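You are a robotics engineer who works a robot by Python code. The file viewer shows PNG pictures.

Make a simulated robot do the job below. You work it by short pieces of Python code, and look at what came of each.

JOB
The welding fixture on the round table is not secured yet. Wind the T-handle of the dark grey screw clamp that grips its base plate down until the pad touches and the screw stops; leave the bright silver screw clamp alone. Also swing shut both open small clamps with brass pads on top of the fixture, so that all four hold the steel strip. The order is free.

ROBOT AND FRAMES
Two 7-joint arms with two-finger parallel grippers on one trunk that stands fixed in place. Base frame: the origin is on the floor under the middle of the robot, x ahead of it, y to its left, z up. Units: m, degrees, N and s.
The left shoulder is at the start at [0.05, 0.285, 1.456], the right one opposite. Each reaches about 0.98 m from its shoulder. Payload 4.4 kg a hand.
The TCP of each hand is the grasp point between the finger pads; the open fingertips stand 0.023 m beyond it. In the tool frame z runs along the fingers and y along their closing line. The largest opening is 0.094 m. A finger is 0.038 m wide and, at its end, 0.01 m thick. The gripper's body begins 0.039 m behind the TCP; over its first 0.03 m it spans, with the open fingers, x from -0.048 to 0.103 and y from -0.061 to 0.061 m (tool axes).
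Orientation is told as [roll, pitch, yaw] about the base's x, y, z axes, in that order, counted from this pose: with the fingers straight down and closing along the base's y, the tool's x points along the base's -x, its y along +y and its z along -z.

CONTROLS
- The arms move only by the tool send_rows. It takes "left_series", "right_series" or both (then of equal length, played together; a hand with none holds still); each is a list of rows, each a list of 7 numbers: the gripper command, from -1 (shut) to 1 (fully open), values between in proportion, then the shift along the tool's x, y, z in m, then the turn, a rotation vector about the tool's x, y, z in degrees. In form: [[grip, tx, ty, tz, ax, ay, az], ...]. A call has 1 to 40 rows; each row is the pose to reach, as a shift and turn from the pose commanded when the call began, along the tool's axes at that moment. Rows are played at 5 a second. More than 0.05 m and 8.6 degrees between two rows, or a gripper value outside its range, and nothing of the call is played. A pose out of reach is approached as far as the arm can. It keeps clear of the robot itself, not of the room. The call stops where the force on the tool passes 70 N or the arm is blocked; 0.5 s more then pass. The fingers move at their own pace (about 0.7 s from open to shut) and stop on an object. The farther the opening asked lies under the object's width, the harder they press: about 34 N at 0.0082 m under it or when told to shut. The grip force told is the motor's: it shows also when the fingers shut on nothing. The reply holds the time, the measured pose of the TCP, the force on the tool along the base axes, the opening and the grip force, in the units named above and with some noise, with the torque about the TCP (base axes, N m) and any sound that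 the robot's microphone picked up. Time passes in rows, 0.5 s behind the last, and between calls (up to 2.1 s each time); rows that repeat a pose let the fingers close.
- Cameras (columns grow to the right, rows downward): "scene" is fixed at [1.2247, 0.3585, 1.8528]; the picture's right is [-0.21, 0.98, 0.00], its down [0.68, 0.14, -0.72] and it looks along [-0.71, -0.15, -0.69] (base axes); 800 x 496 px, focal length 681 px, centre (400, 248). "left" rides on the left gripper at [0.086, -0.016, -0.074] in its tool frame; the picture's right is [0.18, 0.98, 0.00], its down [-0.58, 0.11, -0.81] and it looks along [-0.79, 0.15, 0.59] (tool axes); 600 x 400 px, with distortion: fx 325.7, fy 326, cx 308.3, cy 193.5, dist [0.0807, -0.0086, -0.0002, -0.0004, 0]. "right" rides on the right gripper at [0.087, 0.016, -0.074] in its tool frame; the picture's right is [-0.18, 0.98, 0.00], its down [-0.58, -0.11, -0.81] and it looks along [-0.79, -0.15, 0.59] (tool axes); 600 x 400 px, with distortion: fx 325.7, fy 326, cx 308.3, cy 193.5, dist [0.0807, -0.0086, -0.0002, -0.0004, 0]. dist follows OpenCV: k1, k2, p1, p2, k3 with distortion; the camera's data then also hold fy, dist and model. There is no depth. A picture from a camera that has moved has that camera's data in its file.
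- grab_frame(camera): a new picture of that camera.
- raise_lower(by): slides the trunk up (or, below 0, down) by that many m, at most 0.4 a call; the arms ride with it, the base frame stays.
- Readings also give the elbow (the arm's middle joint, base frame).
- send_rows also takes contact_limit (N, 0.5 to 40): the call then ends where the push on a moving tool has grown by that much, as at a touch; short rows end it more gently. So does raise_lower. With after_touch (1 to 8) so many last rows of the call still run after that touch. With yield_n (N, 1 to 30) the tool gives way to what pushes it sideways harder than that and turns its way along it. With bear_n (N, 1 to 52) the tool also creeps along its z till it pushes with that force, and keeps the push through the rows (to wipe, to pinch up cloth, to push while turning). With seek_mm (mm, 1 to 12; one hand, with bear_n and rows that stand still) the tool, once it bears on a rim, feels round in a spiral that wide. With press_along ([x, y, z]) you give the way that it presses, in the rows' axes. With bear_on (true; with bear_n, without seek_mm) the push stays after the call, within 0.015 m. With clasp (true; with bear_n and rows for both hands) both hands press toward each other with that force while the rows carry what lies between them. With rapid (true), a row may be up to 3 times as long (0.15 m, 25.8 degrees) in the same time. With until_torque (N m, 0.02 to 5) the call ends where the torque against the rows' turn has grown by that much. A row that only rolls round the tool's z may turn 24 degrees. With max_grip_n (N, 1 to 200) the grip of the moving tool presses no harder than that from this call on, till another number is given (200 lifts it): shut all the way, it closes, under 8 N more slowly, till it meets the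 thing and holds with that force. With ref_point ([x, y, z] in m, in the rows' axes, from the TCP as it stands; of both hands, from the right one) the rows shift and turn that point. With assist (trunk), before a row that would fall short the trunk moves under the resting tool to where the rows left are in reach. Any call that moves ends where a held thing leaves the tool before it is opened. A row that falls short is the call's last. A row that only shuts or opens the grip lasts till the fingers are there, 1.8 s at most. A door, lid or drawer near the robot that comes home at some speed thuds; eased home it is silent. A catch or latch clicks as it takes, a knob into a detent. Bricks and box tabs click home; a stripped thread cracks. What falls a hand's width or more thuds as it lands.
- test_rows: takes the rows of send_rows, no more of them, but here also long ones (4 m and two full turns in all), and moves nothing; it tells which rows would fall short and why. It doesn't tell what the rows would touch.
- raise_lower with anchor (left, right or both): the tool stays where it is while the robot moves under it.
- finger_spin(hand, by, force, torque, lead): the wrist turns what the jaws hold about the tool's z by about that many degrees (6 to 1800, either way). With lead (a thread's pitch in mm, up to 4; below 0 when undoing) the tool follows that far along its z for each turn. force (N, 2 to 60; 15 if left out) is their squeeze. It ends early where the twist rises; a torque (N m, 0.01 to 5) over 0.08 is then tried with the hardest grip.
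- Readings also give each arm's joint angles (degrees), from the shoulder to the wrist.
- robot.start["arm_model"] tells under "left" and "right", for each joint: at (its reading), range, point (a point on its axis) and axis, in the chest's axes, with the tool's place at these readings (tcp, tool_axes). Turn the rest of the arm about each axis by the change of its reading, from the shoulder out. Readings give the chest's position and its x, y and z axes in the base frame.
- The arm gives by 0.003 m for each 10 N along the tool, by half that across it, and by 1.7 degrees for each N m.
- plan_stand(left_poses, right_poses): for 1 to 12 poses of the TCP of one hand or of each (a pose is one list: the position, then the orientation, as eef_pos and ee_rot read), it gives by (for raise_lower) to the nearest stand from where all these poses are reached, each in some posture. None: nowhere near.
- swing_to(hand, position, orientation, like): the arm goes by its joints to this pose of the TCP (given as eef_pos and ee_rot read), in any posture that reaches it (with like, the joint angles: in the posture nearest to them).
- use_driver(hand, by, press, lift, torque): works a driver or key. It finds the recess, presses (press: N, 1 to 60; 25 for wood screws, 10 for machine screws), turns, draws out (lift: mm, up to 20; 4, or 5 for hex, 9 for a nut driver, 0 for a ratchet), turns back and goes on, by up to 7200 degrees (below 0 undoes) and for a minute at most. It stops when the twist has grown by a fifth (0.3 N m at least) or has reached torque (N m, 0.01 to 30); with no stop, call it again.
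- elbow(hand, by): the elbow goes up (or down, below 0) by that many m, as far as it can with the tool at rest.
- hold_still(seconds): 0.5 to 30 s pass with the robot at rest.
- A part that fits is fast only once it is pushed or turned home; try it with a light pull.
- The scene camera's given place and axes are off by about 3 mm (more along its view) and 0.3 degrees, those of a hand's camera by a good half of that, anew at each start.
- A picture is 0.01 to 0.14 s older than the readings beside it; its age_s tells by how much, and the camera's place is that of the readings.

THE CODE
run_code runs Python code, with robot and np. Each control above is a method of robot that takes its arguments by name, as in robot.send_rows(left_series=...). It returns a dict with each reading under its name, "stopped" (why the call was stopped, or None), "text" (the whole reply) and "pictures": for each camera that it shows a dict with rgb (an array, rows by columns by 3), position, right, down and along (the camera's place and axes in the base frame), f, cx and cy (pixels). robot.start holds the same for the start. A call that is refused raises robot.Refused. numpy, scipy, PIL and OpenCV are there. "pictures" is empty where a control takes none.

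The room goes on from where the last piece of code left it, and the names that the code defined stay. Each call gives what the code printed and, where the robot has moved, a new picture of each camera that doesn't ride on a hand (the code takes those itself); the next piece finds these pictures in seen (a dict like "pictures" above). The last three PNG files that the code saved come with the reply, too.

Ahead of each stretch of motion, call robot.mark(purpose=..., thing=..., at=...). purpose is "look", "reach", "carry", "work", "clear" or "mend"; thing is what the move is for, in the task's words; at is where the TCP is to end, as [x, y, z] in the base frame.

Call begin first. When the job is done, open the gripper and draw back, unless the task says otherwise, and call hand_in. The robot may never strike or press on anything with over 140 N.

Request:
begin()

```text
The code runs in /workdir/runs/start0.
t: 0.0
left_eef_pos: [0.4562, 0.4791, 1.4497]
left_ee_rot: [0.0, -0.1, -0.1]
left_contact_force: [-0.5, -0.2, 0.4]
left_ft_torque: [0.0, -0.01, 0.0]
left_finger_gap: 0.094
left_grasp_force: 0.0
left_joint angles: [-9.6, 116.0, 16.8, 114.6, 115.8, -84.7, 29.5]
left_elbow: [0.0992, 0.6589, 1.6418]
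right_eef_pos: [0.622, -0.0307, 1.4543]
right_ee_rot: [-0.1, 0.1, 0.0]
right_contact_force: [0.0, -0.2, -0.2]
right_ft_torque: [-0.02, 0.01, -0.02]
right_finger_gap: 0.094
right_grasp_force: 0.0
right_joint angles: [100.7, 16.4, -82.9, 82.2, -81.0, 101.2, -112.7]
right_elbow: [0.4497, -0.3818, 1.5335]
trunk travel left (down, up): [-0.536, 0.028]
chest position: [0.0001, -0.0003, 1.4565]
chest axes: [[1.0, 0.0, 0.0], [0.0, 1.0, 0.0], [0.0, 0.0, 1.0]]
at 0 s; pictures: scene
```

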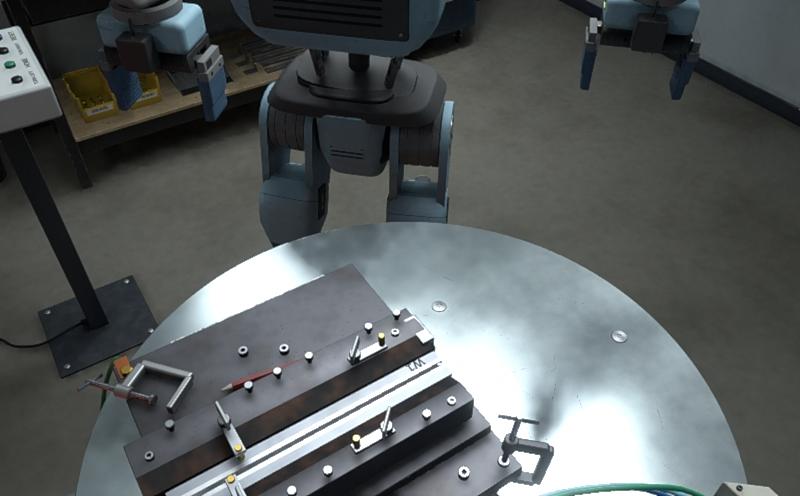

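```python
from PIL import Image
import cv2
print(robot.start.keys())
print(robot.start['arm_model'])
P={}
for c in ['scene','left','right']:
    r=robot.grab_frame(camera=c)
    P[c]=r['pictures'][c]
    print({k:v for k,v in P[c].items() if k!='rgb'})
Image.fromarray(P['scene']['rgb']).crop((60,280,580,496)).resize((1820,756),Image.LANCZOS).save('s.png')
Image.fromarray(P['left']['rgb']).resize((1200,800),Image.LANCZOS).save('l.png')
Image.fromarray(P['right']['rgb']).resize((1200,800),Image.LANCZOS).save('r.png')
```

```text
dict_keys(['stopped', 'text', 't', 'left_eef_pos', 'left_ee_rot', 'left_contact_force', 'left_ft_torque', 'left_finger_gap', 'left_grasp_force', 'left_joint angles', 'left_elbow', 'right_eef_pos', 'right_ee_rot', 'right_contact_force', 'right_ft_torque', 'right_finger_gap', 'right_grasp_force', 'right_joint angles', 'right_elbow', 'trunk travel left (down, up)', 'chest position', 'chest axes', 'pictures', 'arm_model'])
{'left': {'at': [-9.58, 115.99, 16.77, 114.62, 115.78, -84.7, 29.47], 'range': [[-66.0, 170.0], [-23.0, 147.0], [-147.0, 147.0], [2.0, 144.0], [-164.0, 164.0], [-115.0, 115.0], [-172.0, 172.0]], 'point': [[0.05, 0.2094, 0.0], [0.05, 0.285, 0.0], [0.0592, 0.3983, 0.0545], [0.1004, 0.66, 0.1834], [0.2209, 0.6126, 0.1803], [0.4568, 0.4795, 0.1552], [0.4568, 0.4795, 0.1002]], 'axis': [[0.0, -1.0, 0.0], [0.9861, 0.0, -0.1664], [-0.0729, -0.8988, -0.4322], [0.1414, 0.4196, -0.8966], [-0.8672, 0.4894, 0.0923], [-0.4915, -0.8709, 0.0001], [0.0, 0.0001, 1.0]], 'slides': [False, False, False, False, False, False, False], 'tcp': [0.4568, 0.4795, -0.0068], 'tool_axes': [[-1.0, -0.0005, 0.0], [-0.0005, 1.0, -0.0001], [0.0, -0.0001, -1.0]]}, 'right': {'at': [100.7, 16.38, -82.94, 82.19, -81.02, 101.25, -112.67], 'range': [[-66.0, 170.0], [-23.0,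 147.0], [-147.0, 147.0], [2.0, 144.0], [-164.0, 164.0], [-115.0, 115.0], [-172.0, 172.0]], 'point': [[0.05, -0.2094, 0.0], [0.05, -0.285, 0.0], [0.1688, -0.3205, 0.0224], [0.451, -0.3844, 0.0783], [0.5174, -0.2767, 0.1063], [0.6202, -0.0306, 0.1594], [0.6202, -0.0306, 0.1044]], 'axis': [[0.0, -1.0, 0.0], [0.1857, 0.0, -0.9826], [0.9427, -0.282, 0.1781], [-0.2183, -0.1179, 0.9687], [0.3779, 0.905, 0.1953], [-0.9228, 0.3853, 0.0], [0.0001, 0.0002, -1.0]], 'slides': [False, False, False, False, False, False, False], 'tcp': [0.6202, -0.0305, -0.0026], 'tool_axes': [[-1.0, -0.0001, -0.0001], [-0.0001, 1.0, 0.0002], [0.0001, 0.0002, -1.0]]}}
{'position': array([1.2247, 0.3585, 1.8528]), 'right': array([-0.2062,  0.9785,  0.    ]), 'down': array([ 0.6753,  0.1423, -0.7237]), 'along': array([-0.7081, -0.1492, -0.6902]), 'f': 681.4, 'cx': 400.0, 'cy': 248.0, 'age_s': 0.125}
{'position': array([0.3704, 0.4619, 1.5238]), 'right': array([-1.833e-01,  9.830e-01,  5.000e-04]), 'down': array([0.5816, 0.108 , 0.8063]), 'along': array([ 0.7926,  0.1481, -0.5915]), 'f': 325.7, 'cx': 308.3, 'cy': 193.5, 'fy': 326.0, 'dist': array([ 0.0807, -0.0086, -0.0002, -0.0004,  0.    ]), 'model': 'radial', 'age_s': 0.142}
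{'position': array([ 0.5336, -0.0157,  1.5289]), 'right': array([0.1839, 0.9829, 0.0012]), 'down': array([ 0.5808, -0.1096,  0.8066]), 'along': array([ 0.7931, -0.1476, -0.591 ]), 'f': 325.7, 'cx': 308.3, 'cy': 193.5, 'fy': 326.0, 'dist': array([ 0.0807, -0.0086, -0.0002, -0.0004,  0.    ]), 'model': 'radial', 'age_s': 0.138}
at 0 s; pictures: s.png, l.png, r.png
```

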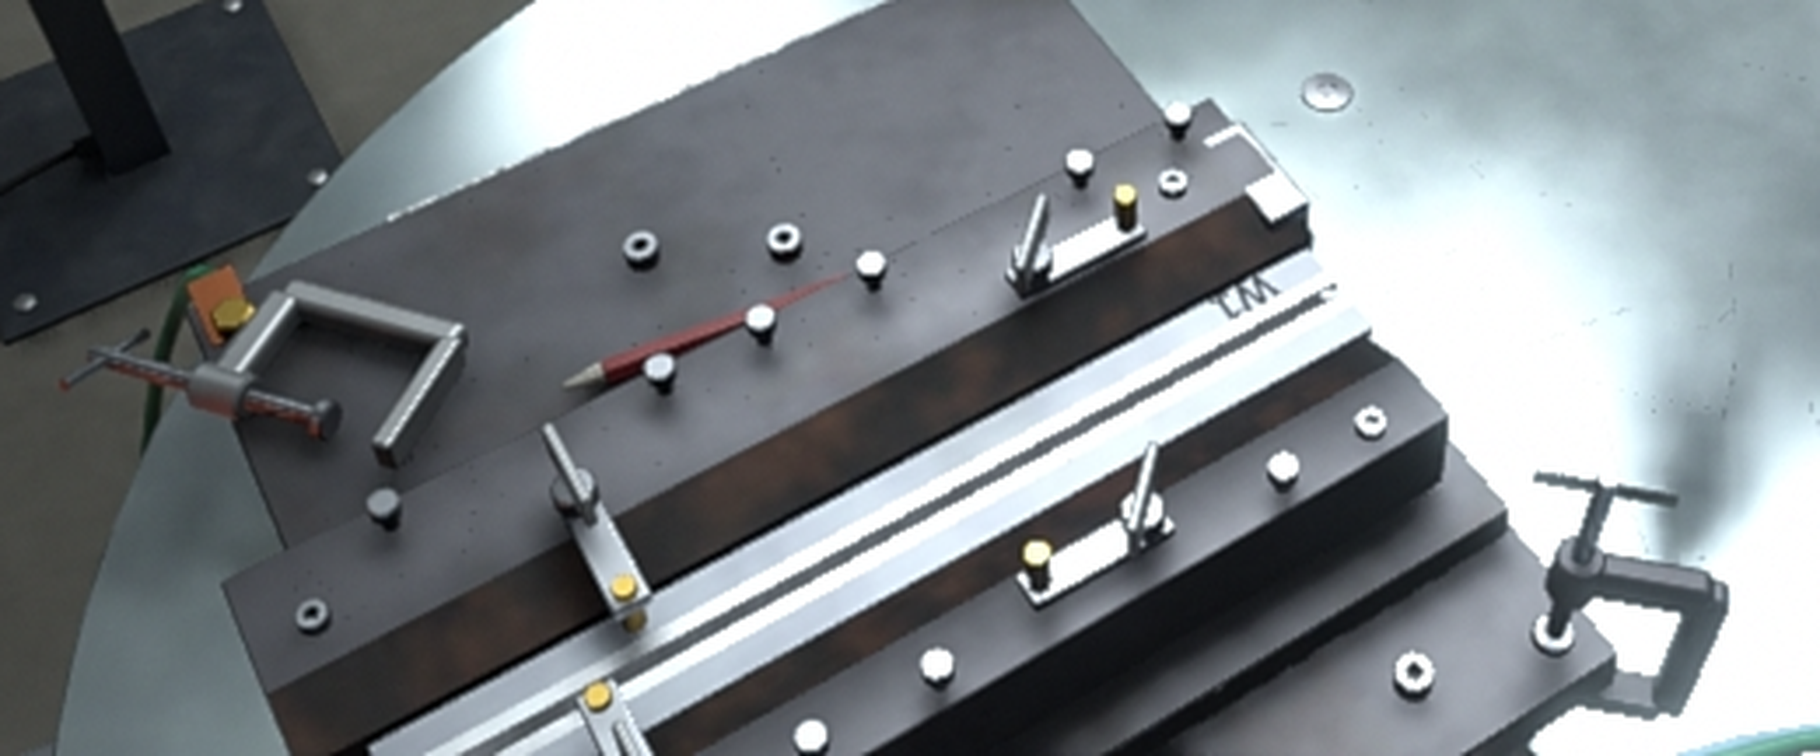

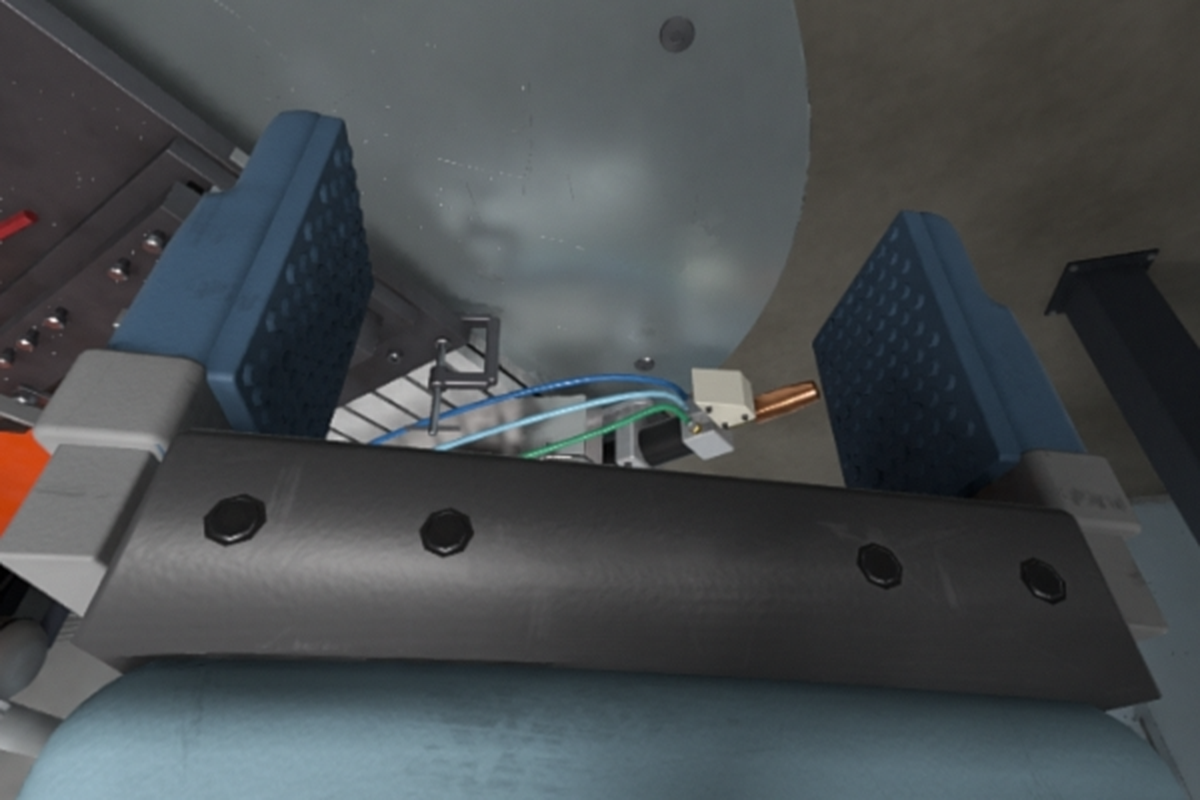

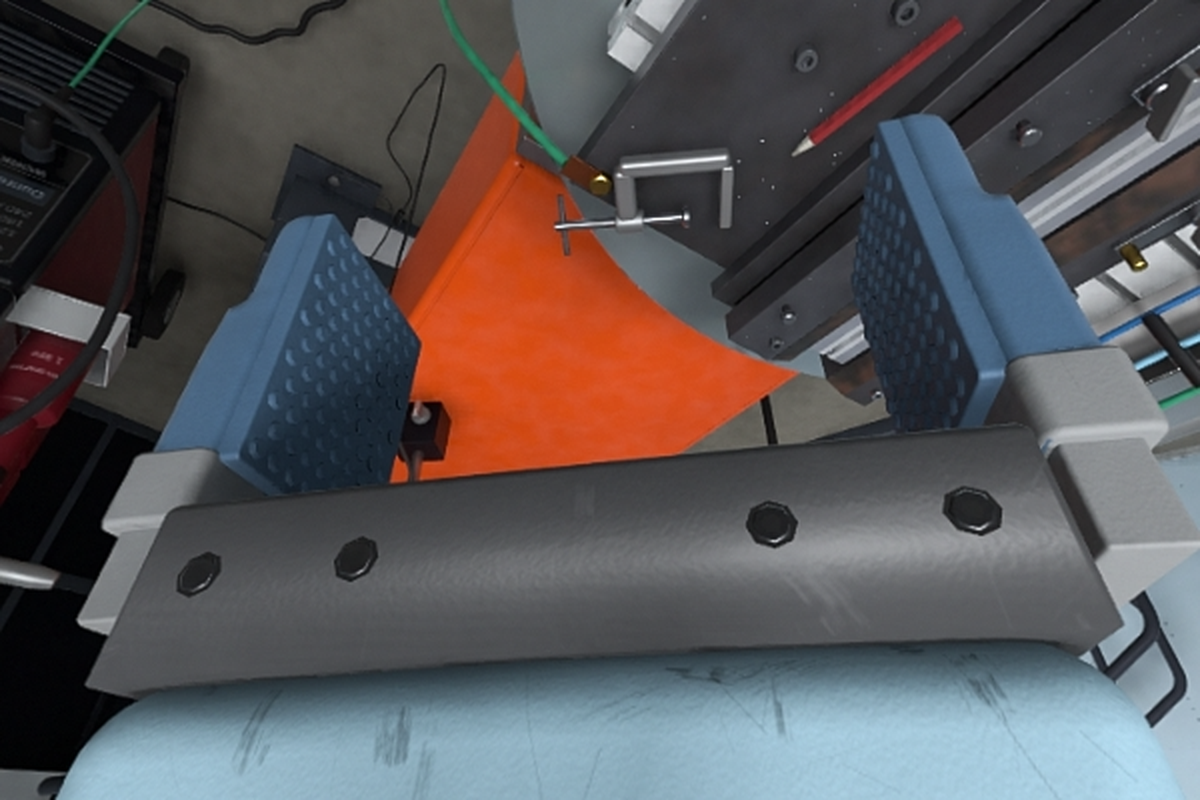

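```python
def grab(c,n=6):
    fr=[robot.grab_frame(camera=c)['pictures'][c] for _ in range(n)]
    p=dict(fr[-1]); p['rgb']=np.mean([f['rgb'].astype(float) for f in fr],0).round().astype(np.uint8)
    for k in ['position','right','down','along']:
        p[k]=np.mean([f[k] for f in fr],0)
    return p
def ray(p,u,v):
    if 'dist' in p:
        K=np.array([[p['f'],0,p['cx']],[0,p['fy'],p['cy']],[0,0,1]])
        x,y=cv2.undistortPoints(np.array([[[u,v]]],float),K,np.array(p['dist']))[0,0]
    else:
        x,y=(u-p['cx'])/p['f'],(v-p['cy'])/p['f']
    d=x*np.array(p['right'])+y*np.array(p['down'])+np.array(p['along'])
    return np.array(p['position']),d/np.linalg.norm(d)
def proj(p,X):
    d=np.array(X)-p['position']; x=d@p['right']/(d@p['along']); y=d@p['down']/(d@p['along'])
    if 'dist' in p:
        k1,k2,p1,p2,k3=p['dist']; r2=x*x+y*y; s=1+k1*r2+k2*r2*r2+k3*r2**3
        x,y=x*s+2*p1*x*y+p2*(r2+2*x*x), y*s+p1*(r2+2*y*y)+2*p2*x*y
    return np.array([p['cx']+p['f']*x,p['cy']+p.get('fy',p['f'])*y])
def tri(*obs):
    A=np.zeros((3,3));b=np.zeros(3)
    for p,u,v in obs:
        o,d=ray(p,u,v);M=np.eye(3)-np.outer(d,d);A+=M;b+=M@o
    X=np.linalg.solve(A,b)
    return X,[np.round(proj(p,X)-[u,v],1) for p,u,v in obs]
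def onz(p,u,v,z):
    o,d=ray(p,u,v);return o+d*(z-o[2])/d[2]
from PIL import ImageDraw
def zoom(p,box,s,name,step=10,gamma=1,marks=()):
    a=p['rgb']
    if gamma!=1: a=(255*(a/255.)**gamma).astype(np.uint8)
    im=Image.fromarray(a).crop(box).resize(((box[2]-box[0])*s,(box[3]-box[1])*s),Image.BICUBIC)
    d=ImageDraw.Draw(im)
    for u in range((box[0]//step+1)*step,box[2],step):
        x=(u-box[0]+.5)*s; d.line([(x,0),(x,8)],fill='yellow'); d.text((x+2,8),str(u),fill='red')
    for v in range((box[1]//step+1)*step,box[3],step):
        y=(v-box[1]+.5)*s; d.line([(0,y),(8,y)],fill='yellow'); d.text((10,y-5),str(v),fill='red')
    for X in marks:
        u,v=proj(p,X); x=(u-box[0]+.5)*s;y=(v-box[1]+.5)*s
        d.ellipse([x-3,y-3,x+3,y+3],outline='lime')
    im.save(name)
S0=grab('scene');L0=grab('left');R0=grab('right')
zoom(S0,(325,315,425,460),8,'a.png')
zoom(S0,(450,400,570,496),10,'b.png')
zoom(L0,(170,140,290,236),10,'c.png')
```

```text
at 0 s; pictures: a.png, b.png, c.png
```

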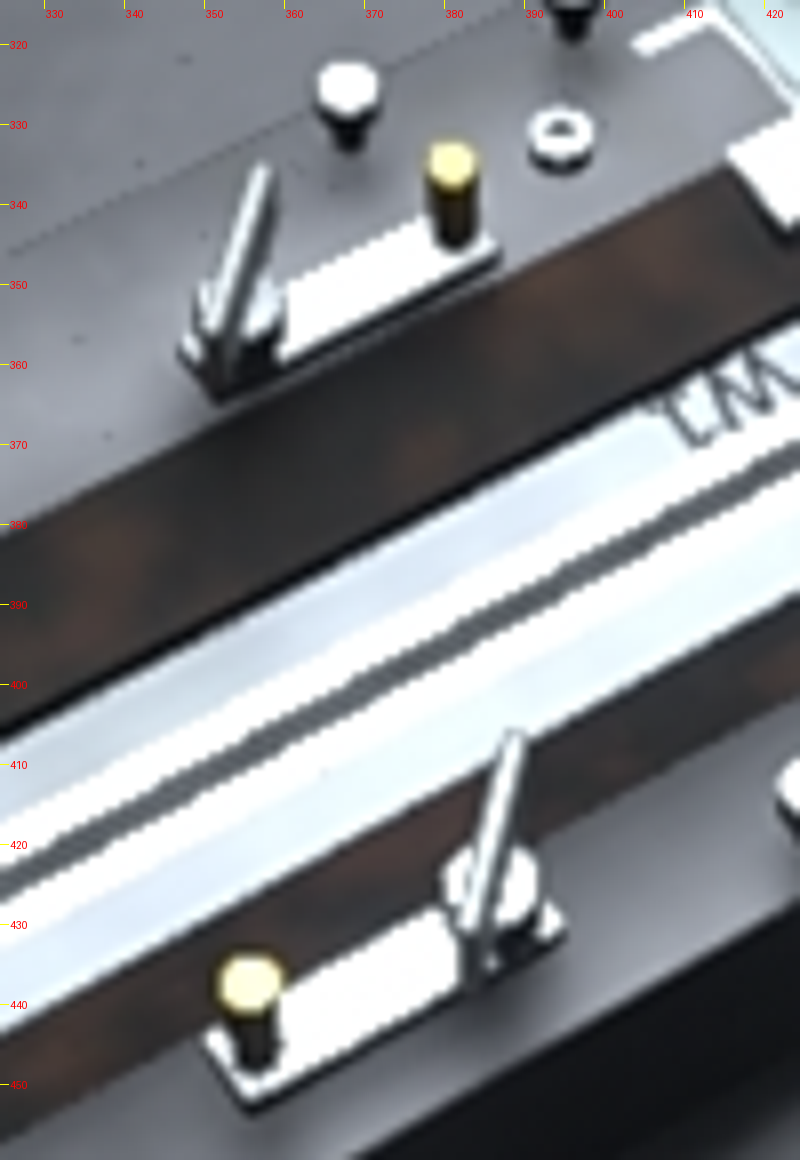

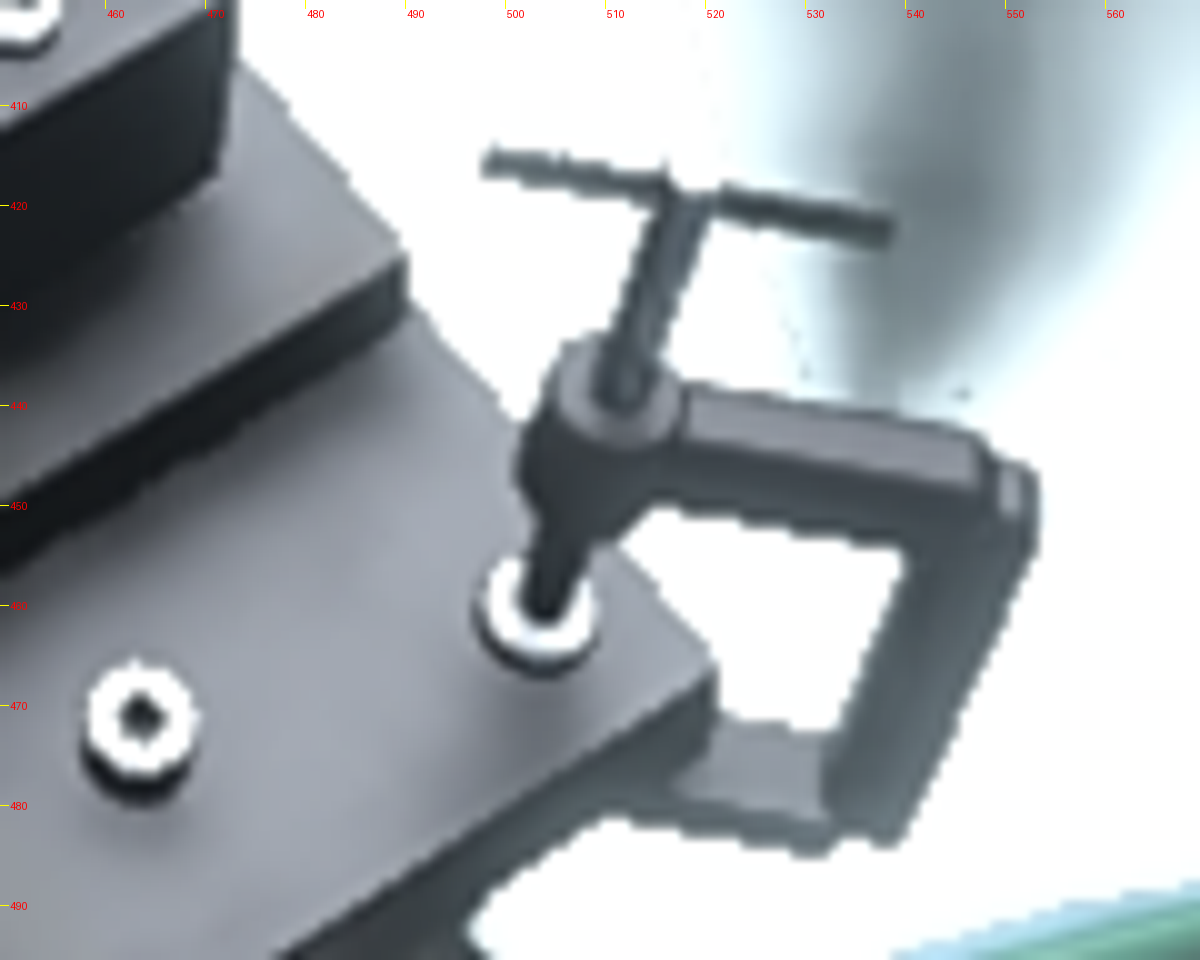

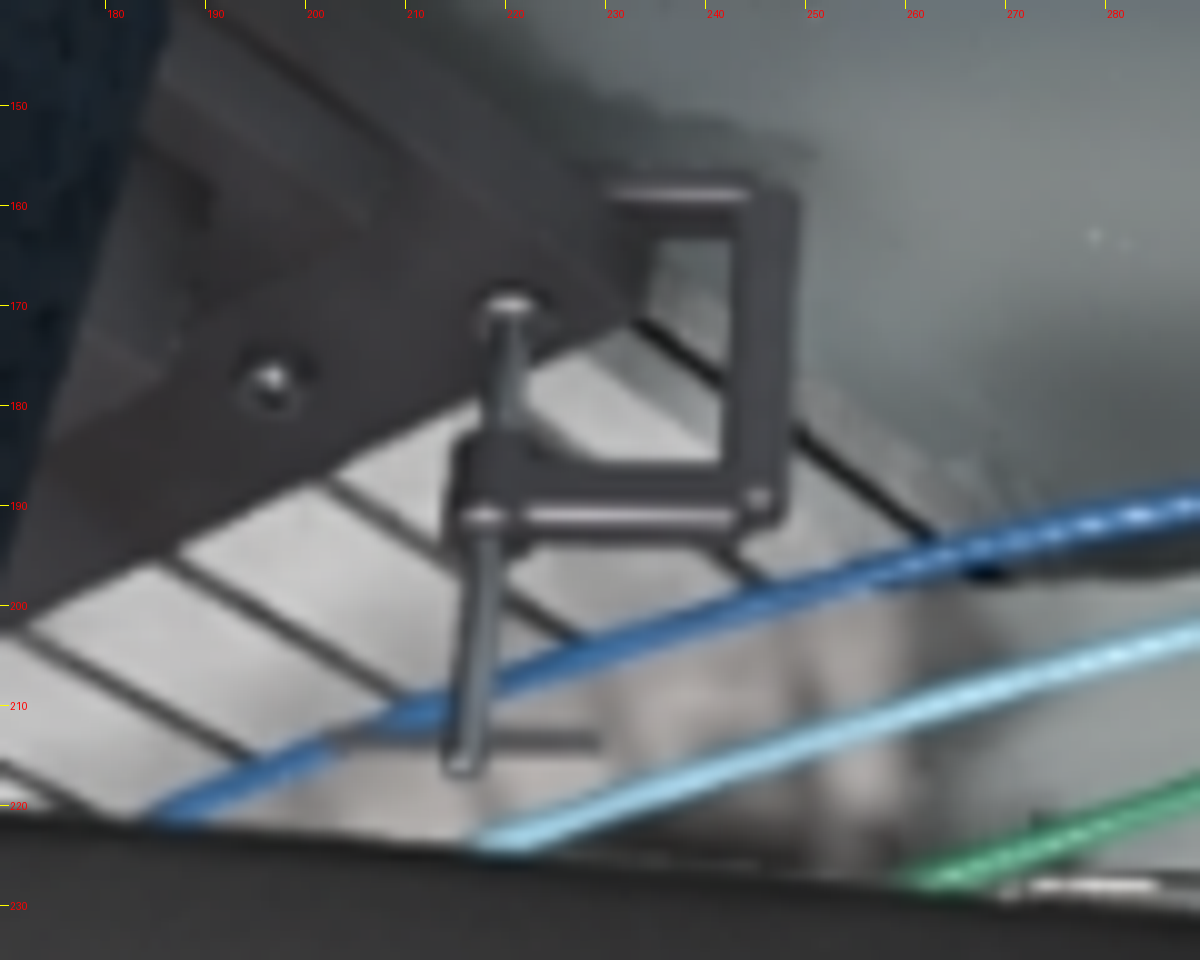

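```python
np.set_printoptions(precision=4,suppress=True)
print('T mid',tri((S0,518,419.2),(L0,216,213.3)))
print('T end+',tri((S0,538.7,422.7),(L0,229.7,213.8)))
print('T end-',tri((S0,497.7,415.6),(L0,202,213)))
print('pad',tri((S0,503.5,460.5),(L0,220.4,171)))
print('corner',tri((S0,521.3,465.5),(L0,233.3,171.3)))
print('bolt',tri((S0,463.6,471.2),(L0,196.6,177.6)))
zoom(L0,(0,60,140,230),7,'a.png',gamma=.7)
zoom(R0,(440,0,600,200),6,'b.png',gamma=.7)
zoom(S0,(190,385,290,496),10,'c.png')
```

```text
T mid (array([0.8238, 0.3983, 1.2438]), [array([0.7, 0.2]), array([-0.4, -0. ])])
T end+ (array([0.8229, 0.4193, 1.2429]), [array([0.5, 0.2]), array([-0.3, -0. ])])
T end- (array([0.8247, 0.3774, 1.245 ]), [array([0.6, 0.3]), array([-0.4, -0. ])])
pad (array([0.8236, 0.3921, 1.1581]), [array([0.3, 0.1]), array([-0.2, -0. ])])
corner (array([0.824 , 0.4128, 1.1551]), [array([0.8, 0.3]), array([-0.5, -0.1])])
bolt (array([0.8469, 0.351 , 1.1603]), [array([0.8, 0.3]), array([-0.5, -0. ])])
at 0 s; pictures: a.png, b.png, c.png
```

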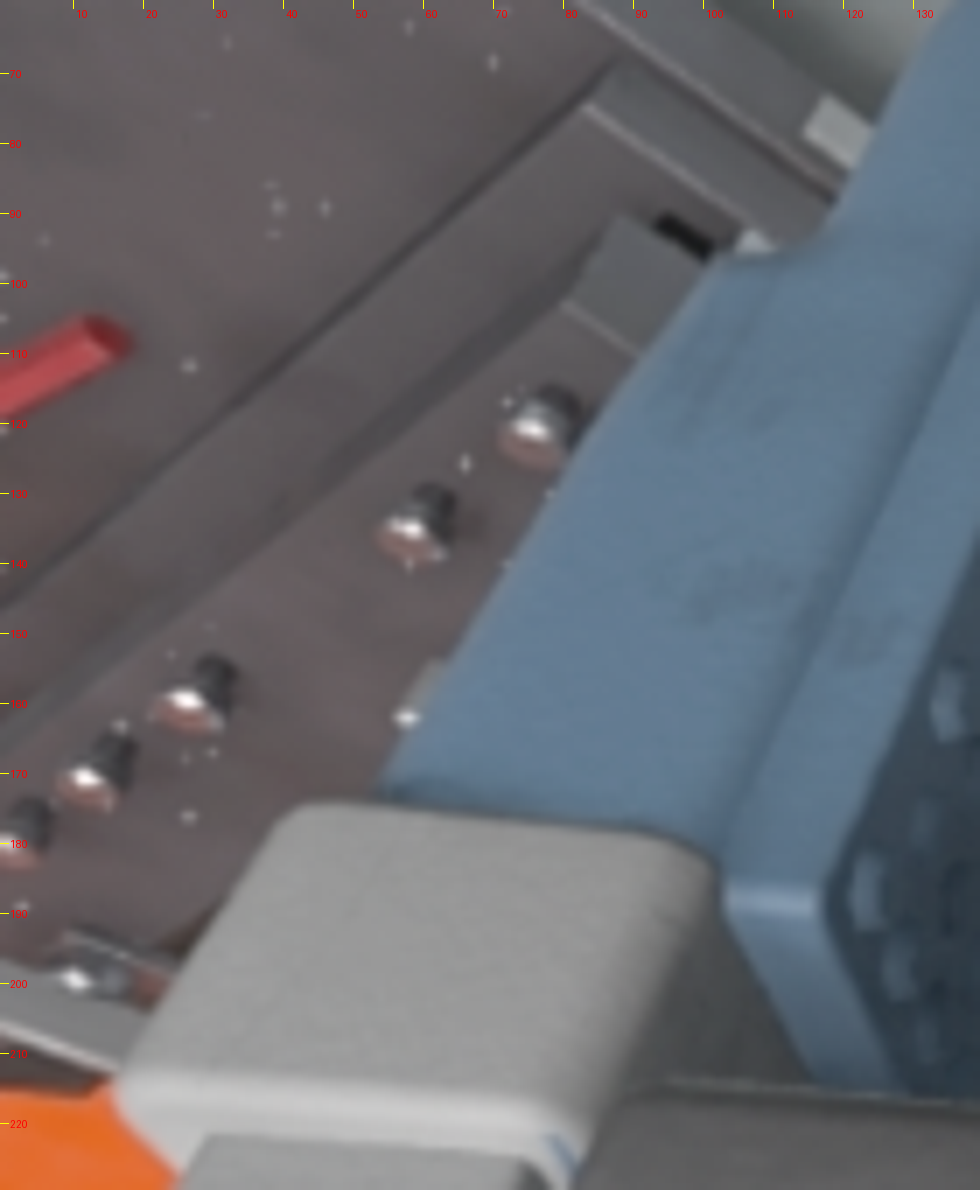

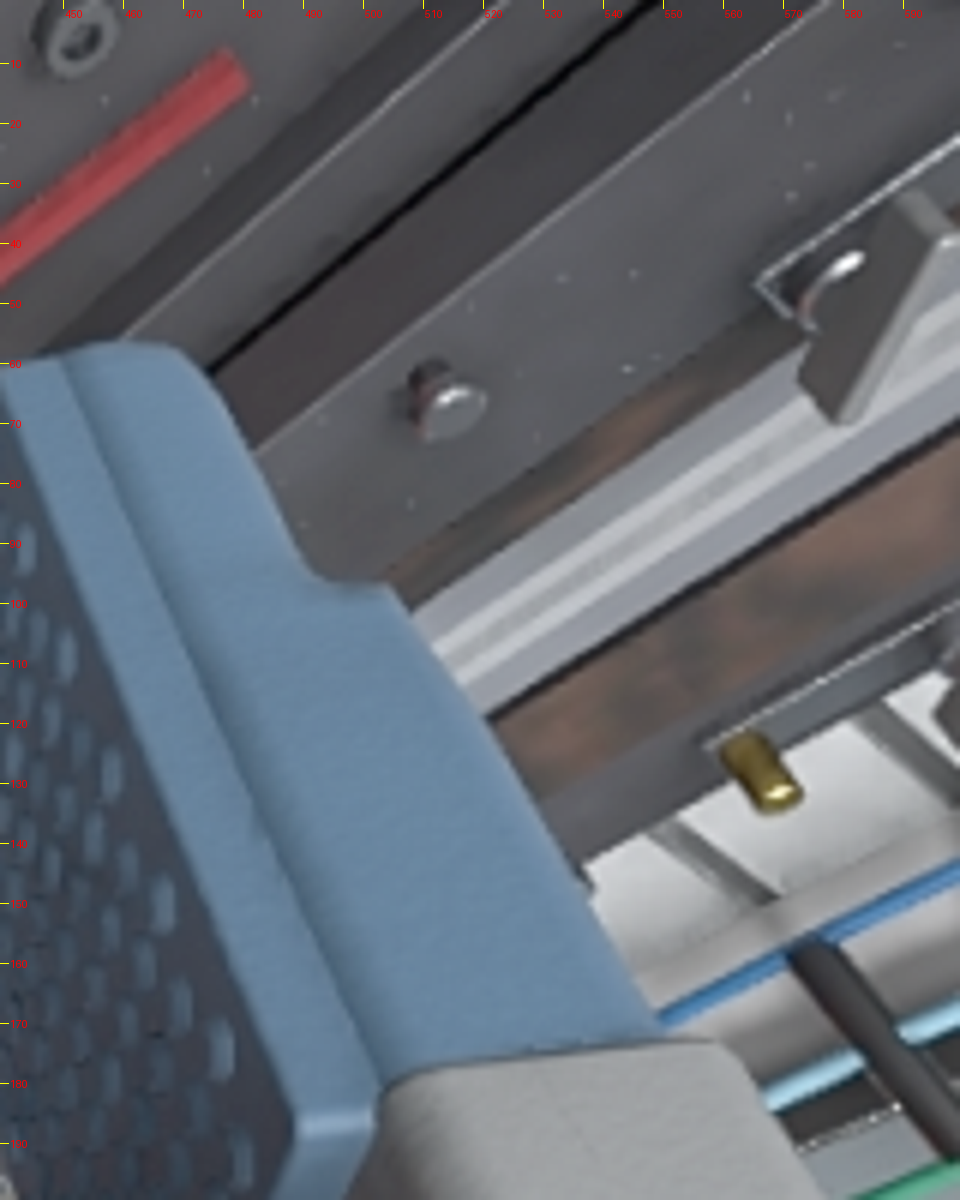

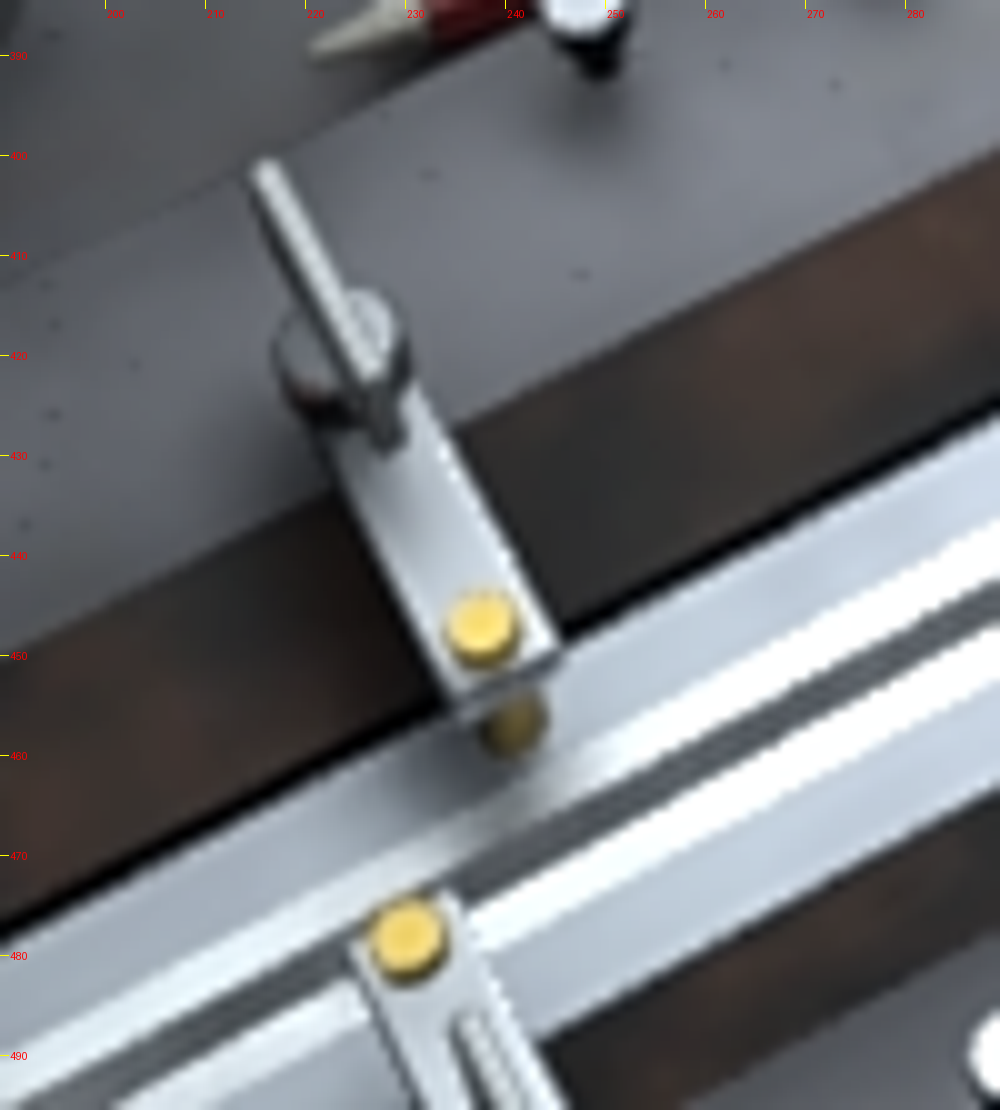

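```python
print('A wing far',tri((S0,357.5,335.3),(R0,597.5,39)))
print('A wing near',tri((S0,352,355.5),(R0,580.5,69.5)))
print('B brass top',tri((S0,355.8,437.3),(R0,569.5,131.8)))
print('A arm corner',tri((S0,346.8,357.3),(R0,565.7,46.7)))
print('B arm corner',tri((S0,350,444),(R0,557,124)))
print('bolt',tri((S0,308.6,355.5),(R0,515.5,68.8),(L0,26,161.5)))
print('bolt',tri((S0,368,325.4),(L0,58,137)))
print('pencil tip',tri((S0,220.5,390),(R0,396,77.5)))
print('closed wing',tri((S0,226.8,421.5),(L0,16,212)))
zoom(L0,(160,160,440,245),6,'a.png',gamma=.8)
zoom(S0,(500,440,800,496),6,'b.png',gamma=1)
```

```text
A wing far (array([0.7456, 0.207 , 1.2363]), [array([-0.3,  0.2]), array([ 0.5, -0.2])])
A wing near (array([0.7755, 0.2078, 1.2365]), [array([-0.8,  0.4]), array([ 1.3, -0.5])])
B brass top (array([0.8702, 0.2379, 1.2303]), [array([ 0.4, -0.1]), array([-0.5,  0.2])])
A arm corner (array([0.7631, 0.198 , 1.215 ]), [array([-0.1,  0.1]), array([0.1, 0. ])])
B arm corner (array([0.8703, 0.2311, 1.2149]), [array([ 0.5, -0.1]), array([-0.5,  0.2])])
bolt (array([0.7741, 0.1563, 1.2208]), [array([0.4, 0.4]), array([0.1, 0.3]), array([-0.6, -0.1])])
bolt (array([0.7171, 0.2132, 1.2213]), [array([0.7, 0.6]), array([-1.2, -0. ])])
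pencil tip (array([0.8026, 0.0481, 1.1609]), [array([0.1, 0.1]), array([-0. ,  0.1])])
closed wing (array([0.884 , 0.104 , 1.2365]), [array([0.3, 0.3]), array([-0.3,  0.1])])
at 0 s; pictures: a.png, b.png
```

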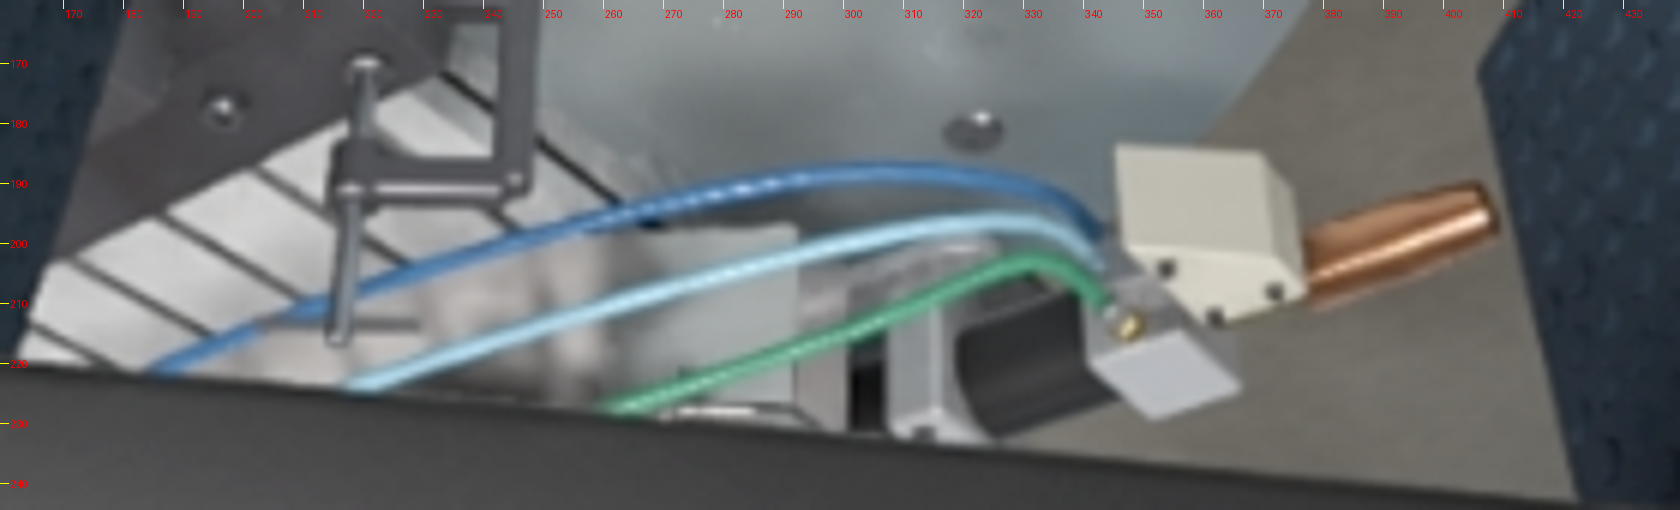

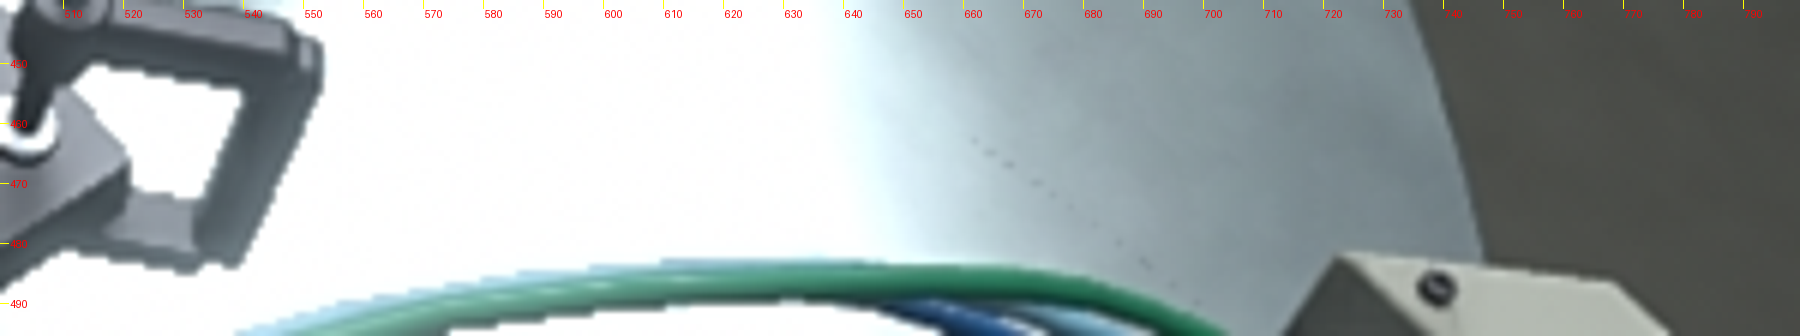

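```python
print('box',tri((S0,722.5,482),(L0,346.5,200.5)))
print('box',tri((S0,739,487.5),(L0,353.7,204.2)))
gs=np.array([(555,495),(575,491),(600,488),(630,486.5),(660,487),(680,490),(698,495)])
gl=np.array([(260,228),(280,221.5),(300,214),(320,205.5),(330,202.8),(338,205),(344,210)])
def dens(g,n=150):
    t=np.linspace(0,len(g)-1,n);return np.c_[np.interp(t,range(len(g)),g[:,0]),np.interp(t,range(len(g)),g[:,1])]
for s in gs:
    best=min((( np.abs(np.array(tri((S0,*s),(L0,*l))[1])).sum(),tuple(l)) for l in dens(gl)))
    print(s,best,tri((S0,*s),(L0,*best[1]))[0])
for n,a,b in [('A',(357.5,335.3),(352,355.5)),('B',(388.8,406),(383,430.5)),('C',(216,401),(226.8,421.5))]:
    a=onz(S0,*a,1.2364);b=onz(S0,*b,1.2364);print(n,(a+b)/2,np.linalg.norm(a-b),np.degrees(np.arctan2(*(b-a)[[1,0]])))
print('A brass',onz(S0,381,334.8,1.2303),'B brass',onz(S0,355.8,437.3,1.2303))
print('C brass',onz(S0,237.7,447,1.218),'D brass',onz(S0,230.3,478,1.218))
a=onz(S0,325,425,1.195);b=onz(S0,424,371.5,1.195);print('seam',a,b,np.degrees(np.arctan2(*(b-a)[[1,0]])))
print(robot.plan_stand(left_poses=[[.7605,.2074,1.245,0,0,0],[.7605,.2074,1.245,0,0,-90],[.848,.268,1.245,0,0,0],[.848,.268,1.245,0,0,-90],[.824,.398,1.25,-4,0,90]]))
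```

```text
box (array([0.8213, 0.6141, 1.1932]), [array([0.7, 0. ]), array([-0.4, -0.1])])
box (array([0.826 , 0.6286, 1.1962]), [array([0.6, 0. ]), array([-0.3, -0.1])])
[555. 495.] (np.float64(28.1), (np.float64(260.0), np.float64(228.0))) [0.8879 0.4557 1.2244]
[575. 491.] (np.float64(10.7), (np.float64(260.0), np.float64(228.0))) [0.8822 0.4647 1.2287]
[600. 488.] (np.float64(0.6000000000000001), (np.float64(268.0536912751678), np.float64(225.38255033557047))) [0.8737 0.4832 1.2277]
[630.  486.5] (np.float64(0.30000000000000004), (np.float64(285.7718120805369), np.float64(219.33557046979865))) [0.8614 0.5133 1.2195]
[660. 487.] (np.float64(0.2), (np.float64(305.1006711409396), np.float64(211.83221476510067))) [0.849  0.5456 1.2078]
[680. 490.] (np.float64(0.5), (np.float64(318.79194630872485), np.float64(206.01342281879195))) [0.8418 0.5688 1.1971]
[698. 495.] (np.float64(0.0), (np.float64(329.46308724832215), np.float64(202.94496644295305))) [0.8394 0.5884 1.1897]
A [0.7601 0.2079 1.2364] 0.02942373531408342 2.360825124733107
B [0.8458 0.2637 1.2364] 0.029749635956251085 1.0736494504212182
C [0.8732 0.0931 1.2364] 0.0295899996415439 44.70588429734162
A brass [0.7343 0.2325 1.2303] B brass [0.8705 0.2376 1.2303]
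C brass [0.8996 0.1186 1.218 ] D brass [0.9334 0.1242 1.218 ]
seam [0.8427 0.1938 1.195 ] [0.7498 0.2873 1.195 ] 134.8067892366492
{'stopped': None, 'text': 'by: None', 'by': None, 'pictures': {}}
at 0 s; pictures: scene
```

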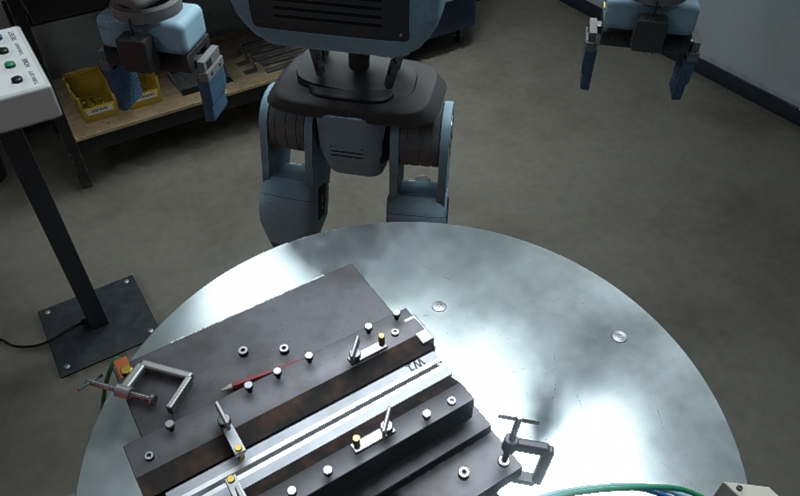

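```python
from scipy.spatial.transform import Rotation as Ro, Slerp
from scipy.optimize import least_squares
R0m=np.diag([-1.,1,-1])
def Rof(e): return Ro.from_euler('xyz',e,degrees=True).as_matrix()@R0m
def Eof(R): return Ro.from_matrix(R@R0m).as_euler('xyz',degrees=True)
AM=robot.start['arm_model']
def fk(h,q,chest=1.4565):
    m=AM[h];R=np.eye(3);t=np.zeros(3);pts=[]
    for i in range(7):
        p=np.array(m['point'][i]);Ri=Ro.from_rotvec(np.array(m['axis'][i])*np.radians(q[i]-m['at'][i])).as_matrix()
        pts.append(R@p+t+[0,0,chest])
        t=t+R@(p-Ri@p);R=R@Ri
    return R@np.array(m['tcp'])+t+[0,0,chest],R@np.array(m['tool_axes']).T,pts
def ik(h,p,R,q0,chest=1.4565,w=1e-5):
    lo,hi=np.array(AM[h]['range']).T
    def f(q):
        a,b,_=fk(h,q,chest);return np.r_[a-p,.2*Ro.from_matrix(b@R.T).as_rotvec(),w*(q-q0)]
    s=least_squares(f,np.clip(q0,lo+.1,hi-.1),bounds=(lo,hi));return s.x,np.linalg.norm(s.fun[:6])
q0=np.array(AM['left']['at'])
for p,es in [([.7601,.2079,1.245],[[0,0,y] for y in (180,90,45,0,-45,-90,-135)]),([.8458,.2637,1.245],[[0,0,y] for y in (180,90,45,0,-45,-90,-135)]),([.824,.398,1.25],[[0,0,y] for y in (180,90,0,-90)])]:
    for e in es:
        q,err=ik('left',np.array(p),Rof(e),q0)
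        print(p,e,q.round(0),round(err,4),robot.plan_stand(left_poses=[p+e])['text'],robot.plan_stand(right_poses=[p+e])['text'])
```

```text
[0.7601, 0.2079, 1.245] [0, 0, 180] [-66. 147.  39.  80. 151. -41. 172.] 0.1401 by: 0.0 by: None
[0.7601, 0.2079, 1.245] [0, 0, 90] [-66. 147.  49.  86. 113. -51. 131.] 0.0901 by: 0.0 by: None
[0.7601, 0.2079, 1.245] [0, 0, 45] [-66. 147.  49.  86. 113. -51.  86.] 0.0901 by: 0.0 by: None
[0.7601, 0.2079, 1.245] [0, 0, 0] [-66. 147.  49.  86. 113. -51.  41.] 0.0901 by: 0.0 by: None
[0.7601, 0.2079, 1.245] [0, 0, -45] [-66. 147.  49.  86. 113. -51.  -4.] 0.0901 by: 0.0 by: None
[0.7601, 0.2079, 1.245] [0, 0, -90] [-66. 147.  49.  86. 113. -52. -49.] 0.0901 by: 0.0 by: None
[0.7601, 0.2079, 1.245] [0, 0, -135] [-66. 147.  49.  86. 113. -52. -94.] 0.0901 by: 0.0 by: None
[0.8458, 0.2637, 1.245] [0, 0, 180] [-66. 147.  38.  72. 148. -42. 172.] 0.1495 by: None by: None
[0.8458, 0.2637, 1.245] [0, 0, 90] [-66. 147.  45.  77. 118. -48. 121.] 0.1231 by: None by: None
[0.8458, 0.2637, 1.245] [0, 0, 45] [-66. 147.  45.  77. 118. -48.  76.] 0.1231 by: None by: None
[0.8458, 0.2637, 1.245] [0, 0, 0] [-66. 147.  45.  77. 118. -48.  31.] 0.1231 by: None by: None
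[0.8458, 0.2637, 1.245] [0, 0, -45] [-66. 147.  45.  77. 118. -48. -14.] 0.1231 by: None by: None
[0.8458, 0.2637, 1.245] [0, 0, -90] [-66. 147.  45.  77. 118. -48. -59.] 0.1231 by: None by: None
[0.8458, 0.2637, 1.245] [0, 0, -135] [ -66.  147.   45.   77.  118.  -48. -104.] 0.1231 by: None by: None
[0.824, 0.398, 1.25] [0, 0, 180] [-66. 147.  31.  63. 145. -52. 172.] 0.0886 by: None by: None
[0.824, 0.398, 1.25] [0, 0, 90] [-66. 147.  37.  67. 126. -54. 106.] 0.0689 by: None by: None
[0.824, 0.398, 1.25] [0, 0, 0] [-66. 147.  37.  67. 126. -54.  16.] 0.0689 by: None by: None
[0.824, 0.398, 1.25] [0, 0, -90] [-66. 147.  37.  67. 126. -54. -74.] 0.0689 by: None by: None
at 0 s; pictures: scene
```

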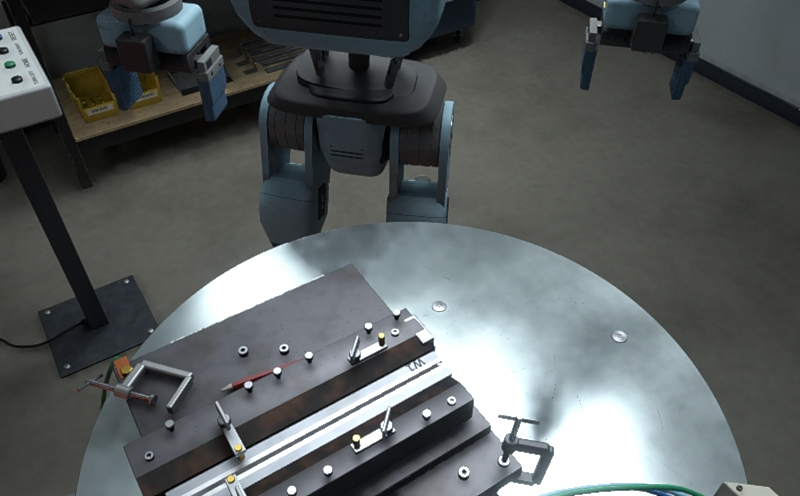

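```python
def rel(p0,R0_,p,R,g):
    return [float(g)]+list(R0_.T@(np.array(p)-p0))+list(Ro.from_matrix(R0_.T@R).as_rotvec(degrees=True))
st=robot.start
pL=np.array(st['left_eef_pos']);RL=Rof(st['left_ee_rot'])
qn=np.array([90,10,-80,40,-80,90,0.])
rng=np.random.default_rng(0)
lo,hi=np.array(AM['left']['range']).T
for p,e in [([.7601,.2079,1.245],[0,0,0]),([.8458,.2637,1.245],[0,0,0]),([.824,.398,1.25],[-4,0,90]),([.824,.398,1.25],[-4,0,-90]),([.824,.398,1.25],[-4,0,0]),([.824,.398,1.25],[-4,-10,0]),([.8458,.2637,1.245],[0,-10,0])]:
    print(p,e,robot.test_rows(left_series=[rel(pL,RL,p,Rof(e),1)])['text'])
    for k in range(6):
        q,err=ik('left',np.array(p),Rof(e),rng.uniform(lo,hi))
        if err<1e-3: print('   ',q.round(0),round(err,4),fk('left',q)[2][3])
```

```text
[0.7601, 0.2079, 1.245] [0, 0, 0] left hand would fall short: row 1 (row 1: joint 1, 2 at its end (1 is at the shoulder); short by 0.112 m and 0.0 degrees; another posture of the arm reaches the last pose; with assist the robot looks for a place from which the rows are in reach)
    [ 111.   13. -144.   64.  136.  -61.   29.] 0.0 [0.4406 0.3664 1.5892]
    [  64.   16.  -43.   64. -132.  109. -150.] 0.0 [0.4217 0.3861 1.288 ]
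[0.8458, 0.2637, 1.245] [0, 0, 0] left hand would fall short: row 1 (row 1: joint 1, 2 at its end (1 is at the shoulder); short by 0.151 m and 0.0 degrees; another posture of the arm reaches the last pose; with assist the robot looks for a place from which the rows are in reach)
    [  81.   14.  -70.   33. -110.   92. -163.] 0.0 [0.4586 0.3657 1.3986]
    [  85.   14.  -84.   33.  -97.   88. -162.] 0.0 [0.4601 0.3707 1.4211]
    [  71.    3.  -16.   33.   16. -103.    6.] 0.0 [0.4531 0.3009 1.3379]
    [  74.    9.  -38.   33.   40. -100.   12.] 0.0 [0.4551 0.3352 1.3557]
    [  73.    8.  -34.   33.   35. -100.   11.] 0.0 [0.4547 0.3296 1.3514]
    [  90.   14. -104.   33.  -78.   83. -162.] 0.0 [0.4621 0.3687 1.4532]
[0.824, 0.398, 1.25] [-4, 0, 90] left hand would fall short: row 1 (row 1: joint 1, 2 at its end (1 is at the shoulder); short by 0.076 m and 16.0 degrees; another posture of the arm reaches the last pose; with assist the robot looks for a place from which the rows are in reach)
    [ 101.   -8.  132.   45. -126.  -68.   63.] 0.0 [0.4624 0.2409 1.5257]
[0.824, 0.398, 1.25] [-4, 0, -90] left hand would fall short: row 1 (row 1: joint 1, 2 at its end (1 is at the shoulder); short by 0.095 m and 19.0 degrees; another posture of the arm reaches the last pose; with assist the robot looks for a place from which the rows are in reach)
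    [ 101.   18. -147.   35.  -38.   76.   93.] 0.0 [0.4489 0.4034 1.5169]
    [ 78.  -6.  59.  35. 119. 100.  66.] 0.0 [0.4624 0.2553 1.38  ]
    [ 99.  -4. 136.  35.  45.  78.  69.] 0.0 [0.4672 0.2722 1.507 ]
[0.824, 0.398, 1.25] [-4, 0, 0] left hand would fall short: row 1 (row 1: joint 1, 2 at its end (1 is at the shoulder); short by 0.083 m and 0.0 degrees; another posture of the arm reaches the last pose; with assist the robot looks for a place from which the rows are in reach)
    [ 95.  -8. 117.  40.  70.  80. 152.] 0.0 [0.4673 0.2433 1.4867]
[0.824, 0.398, 1.25] [-4, -10, 0] left hand would fall short: row 1 (row 1: joint 1, 2 at its end (1 is at the shoulder); short by 0.062 m and 1.0 degrees; another posture of the arm reaches the last pose; with assist the robot looks for a place from which the rows are in reach)
    [107.  -4. 146.  51.  47.  58. 150.] 0.0 [0.4561 0.2641 1.5635]
    [ 89.  34. -97.  51.  95. -73.  16.] 0.0 [0.4089 0.504  1.4493]
[0.8458, 0.2637, 1.245] [0, -10, 0] left hand would fall short: row 1 (row 1: joint 1, 2 at its end (1 is at the shoulder); short by 0.134 m and 3.0 degrees; another posture of the arm reaches the last pose; with assist the robot looks for a place from which the rows are in reach)
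    [ 83.  21. -81.  46.  76. -81.  25.] 0.0 [0.4469 0.4152 1.4085]
    [  89.   21.  -98.   46.  -89.   74. -154.] 0.0 [0.4496 0.4155 1.448 ]
    [105. -14. 147.  46.  42.  57. 166.] 0.0 [0.45   0.191  1.5457]
    [  83.   21.  -81.   46. -104.   81. -155.] 0.0 [0.4469 0.4151 1.4079]
    [  91.   20. -102.   46.  -85.   73. -154.] 0.0 [0.4503 0.4138 1.4582]
at 0 s; pictures: scene
```

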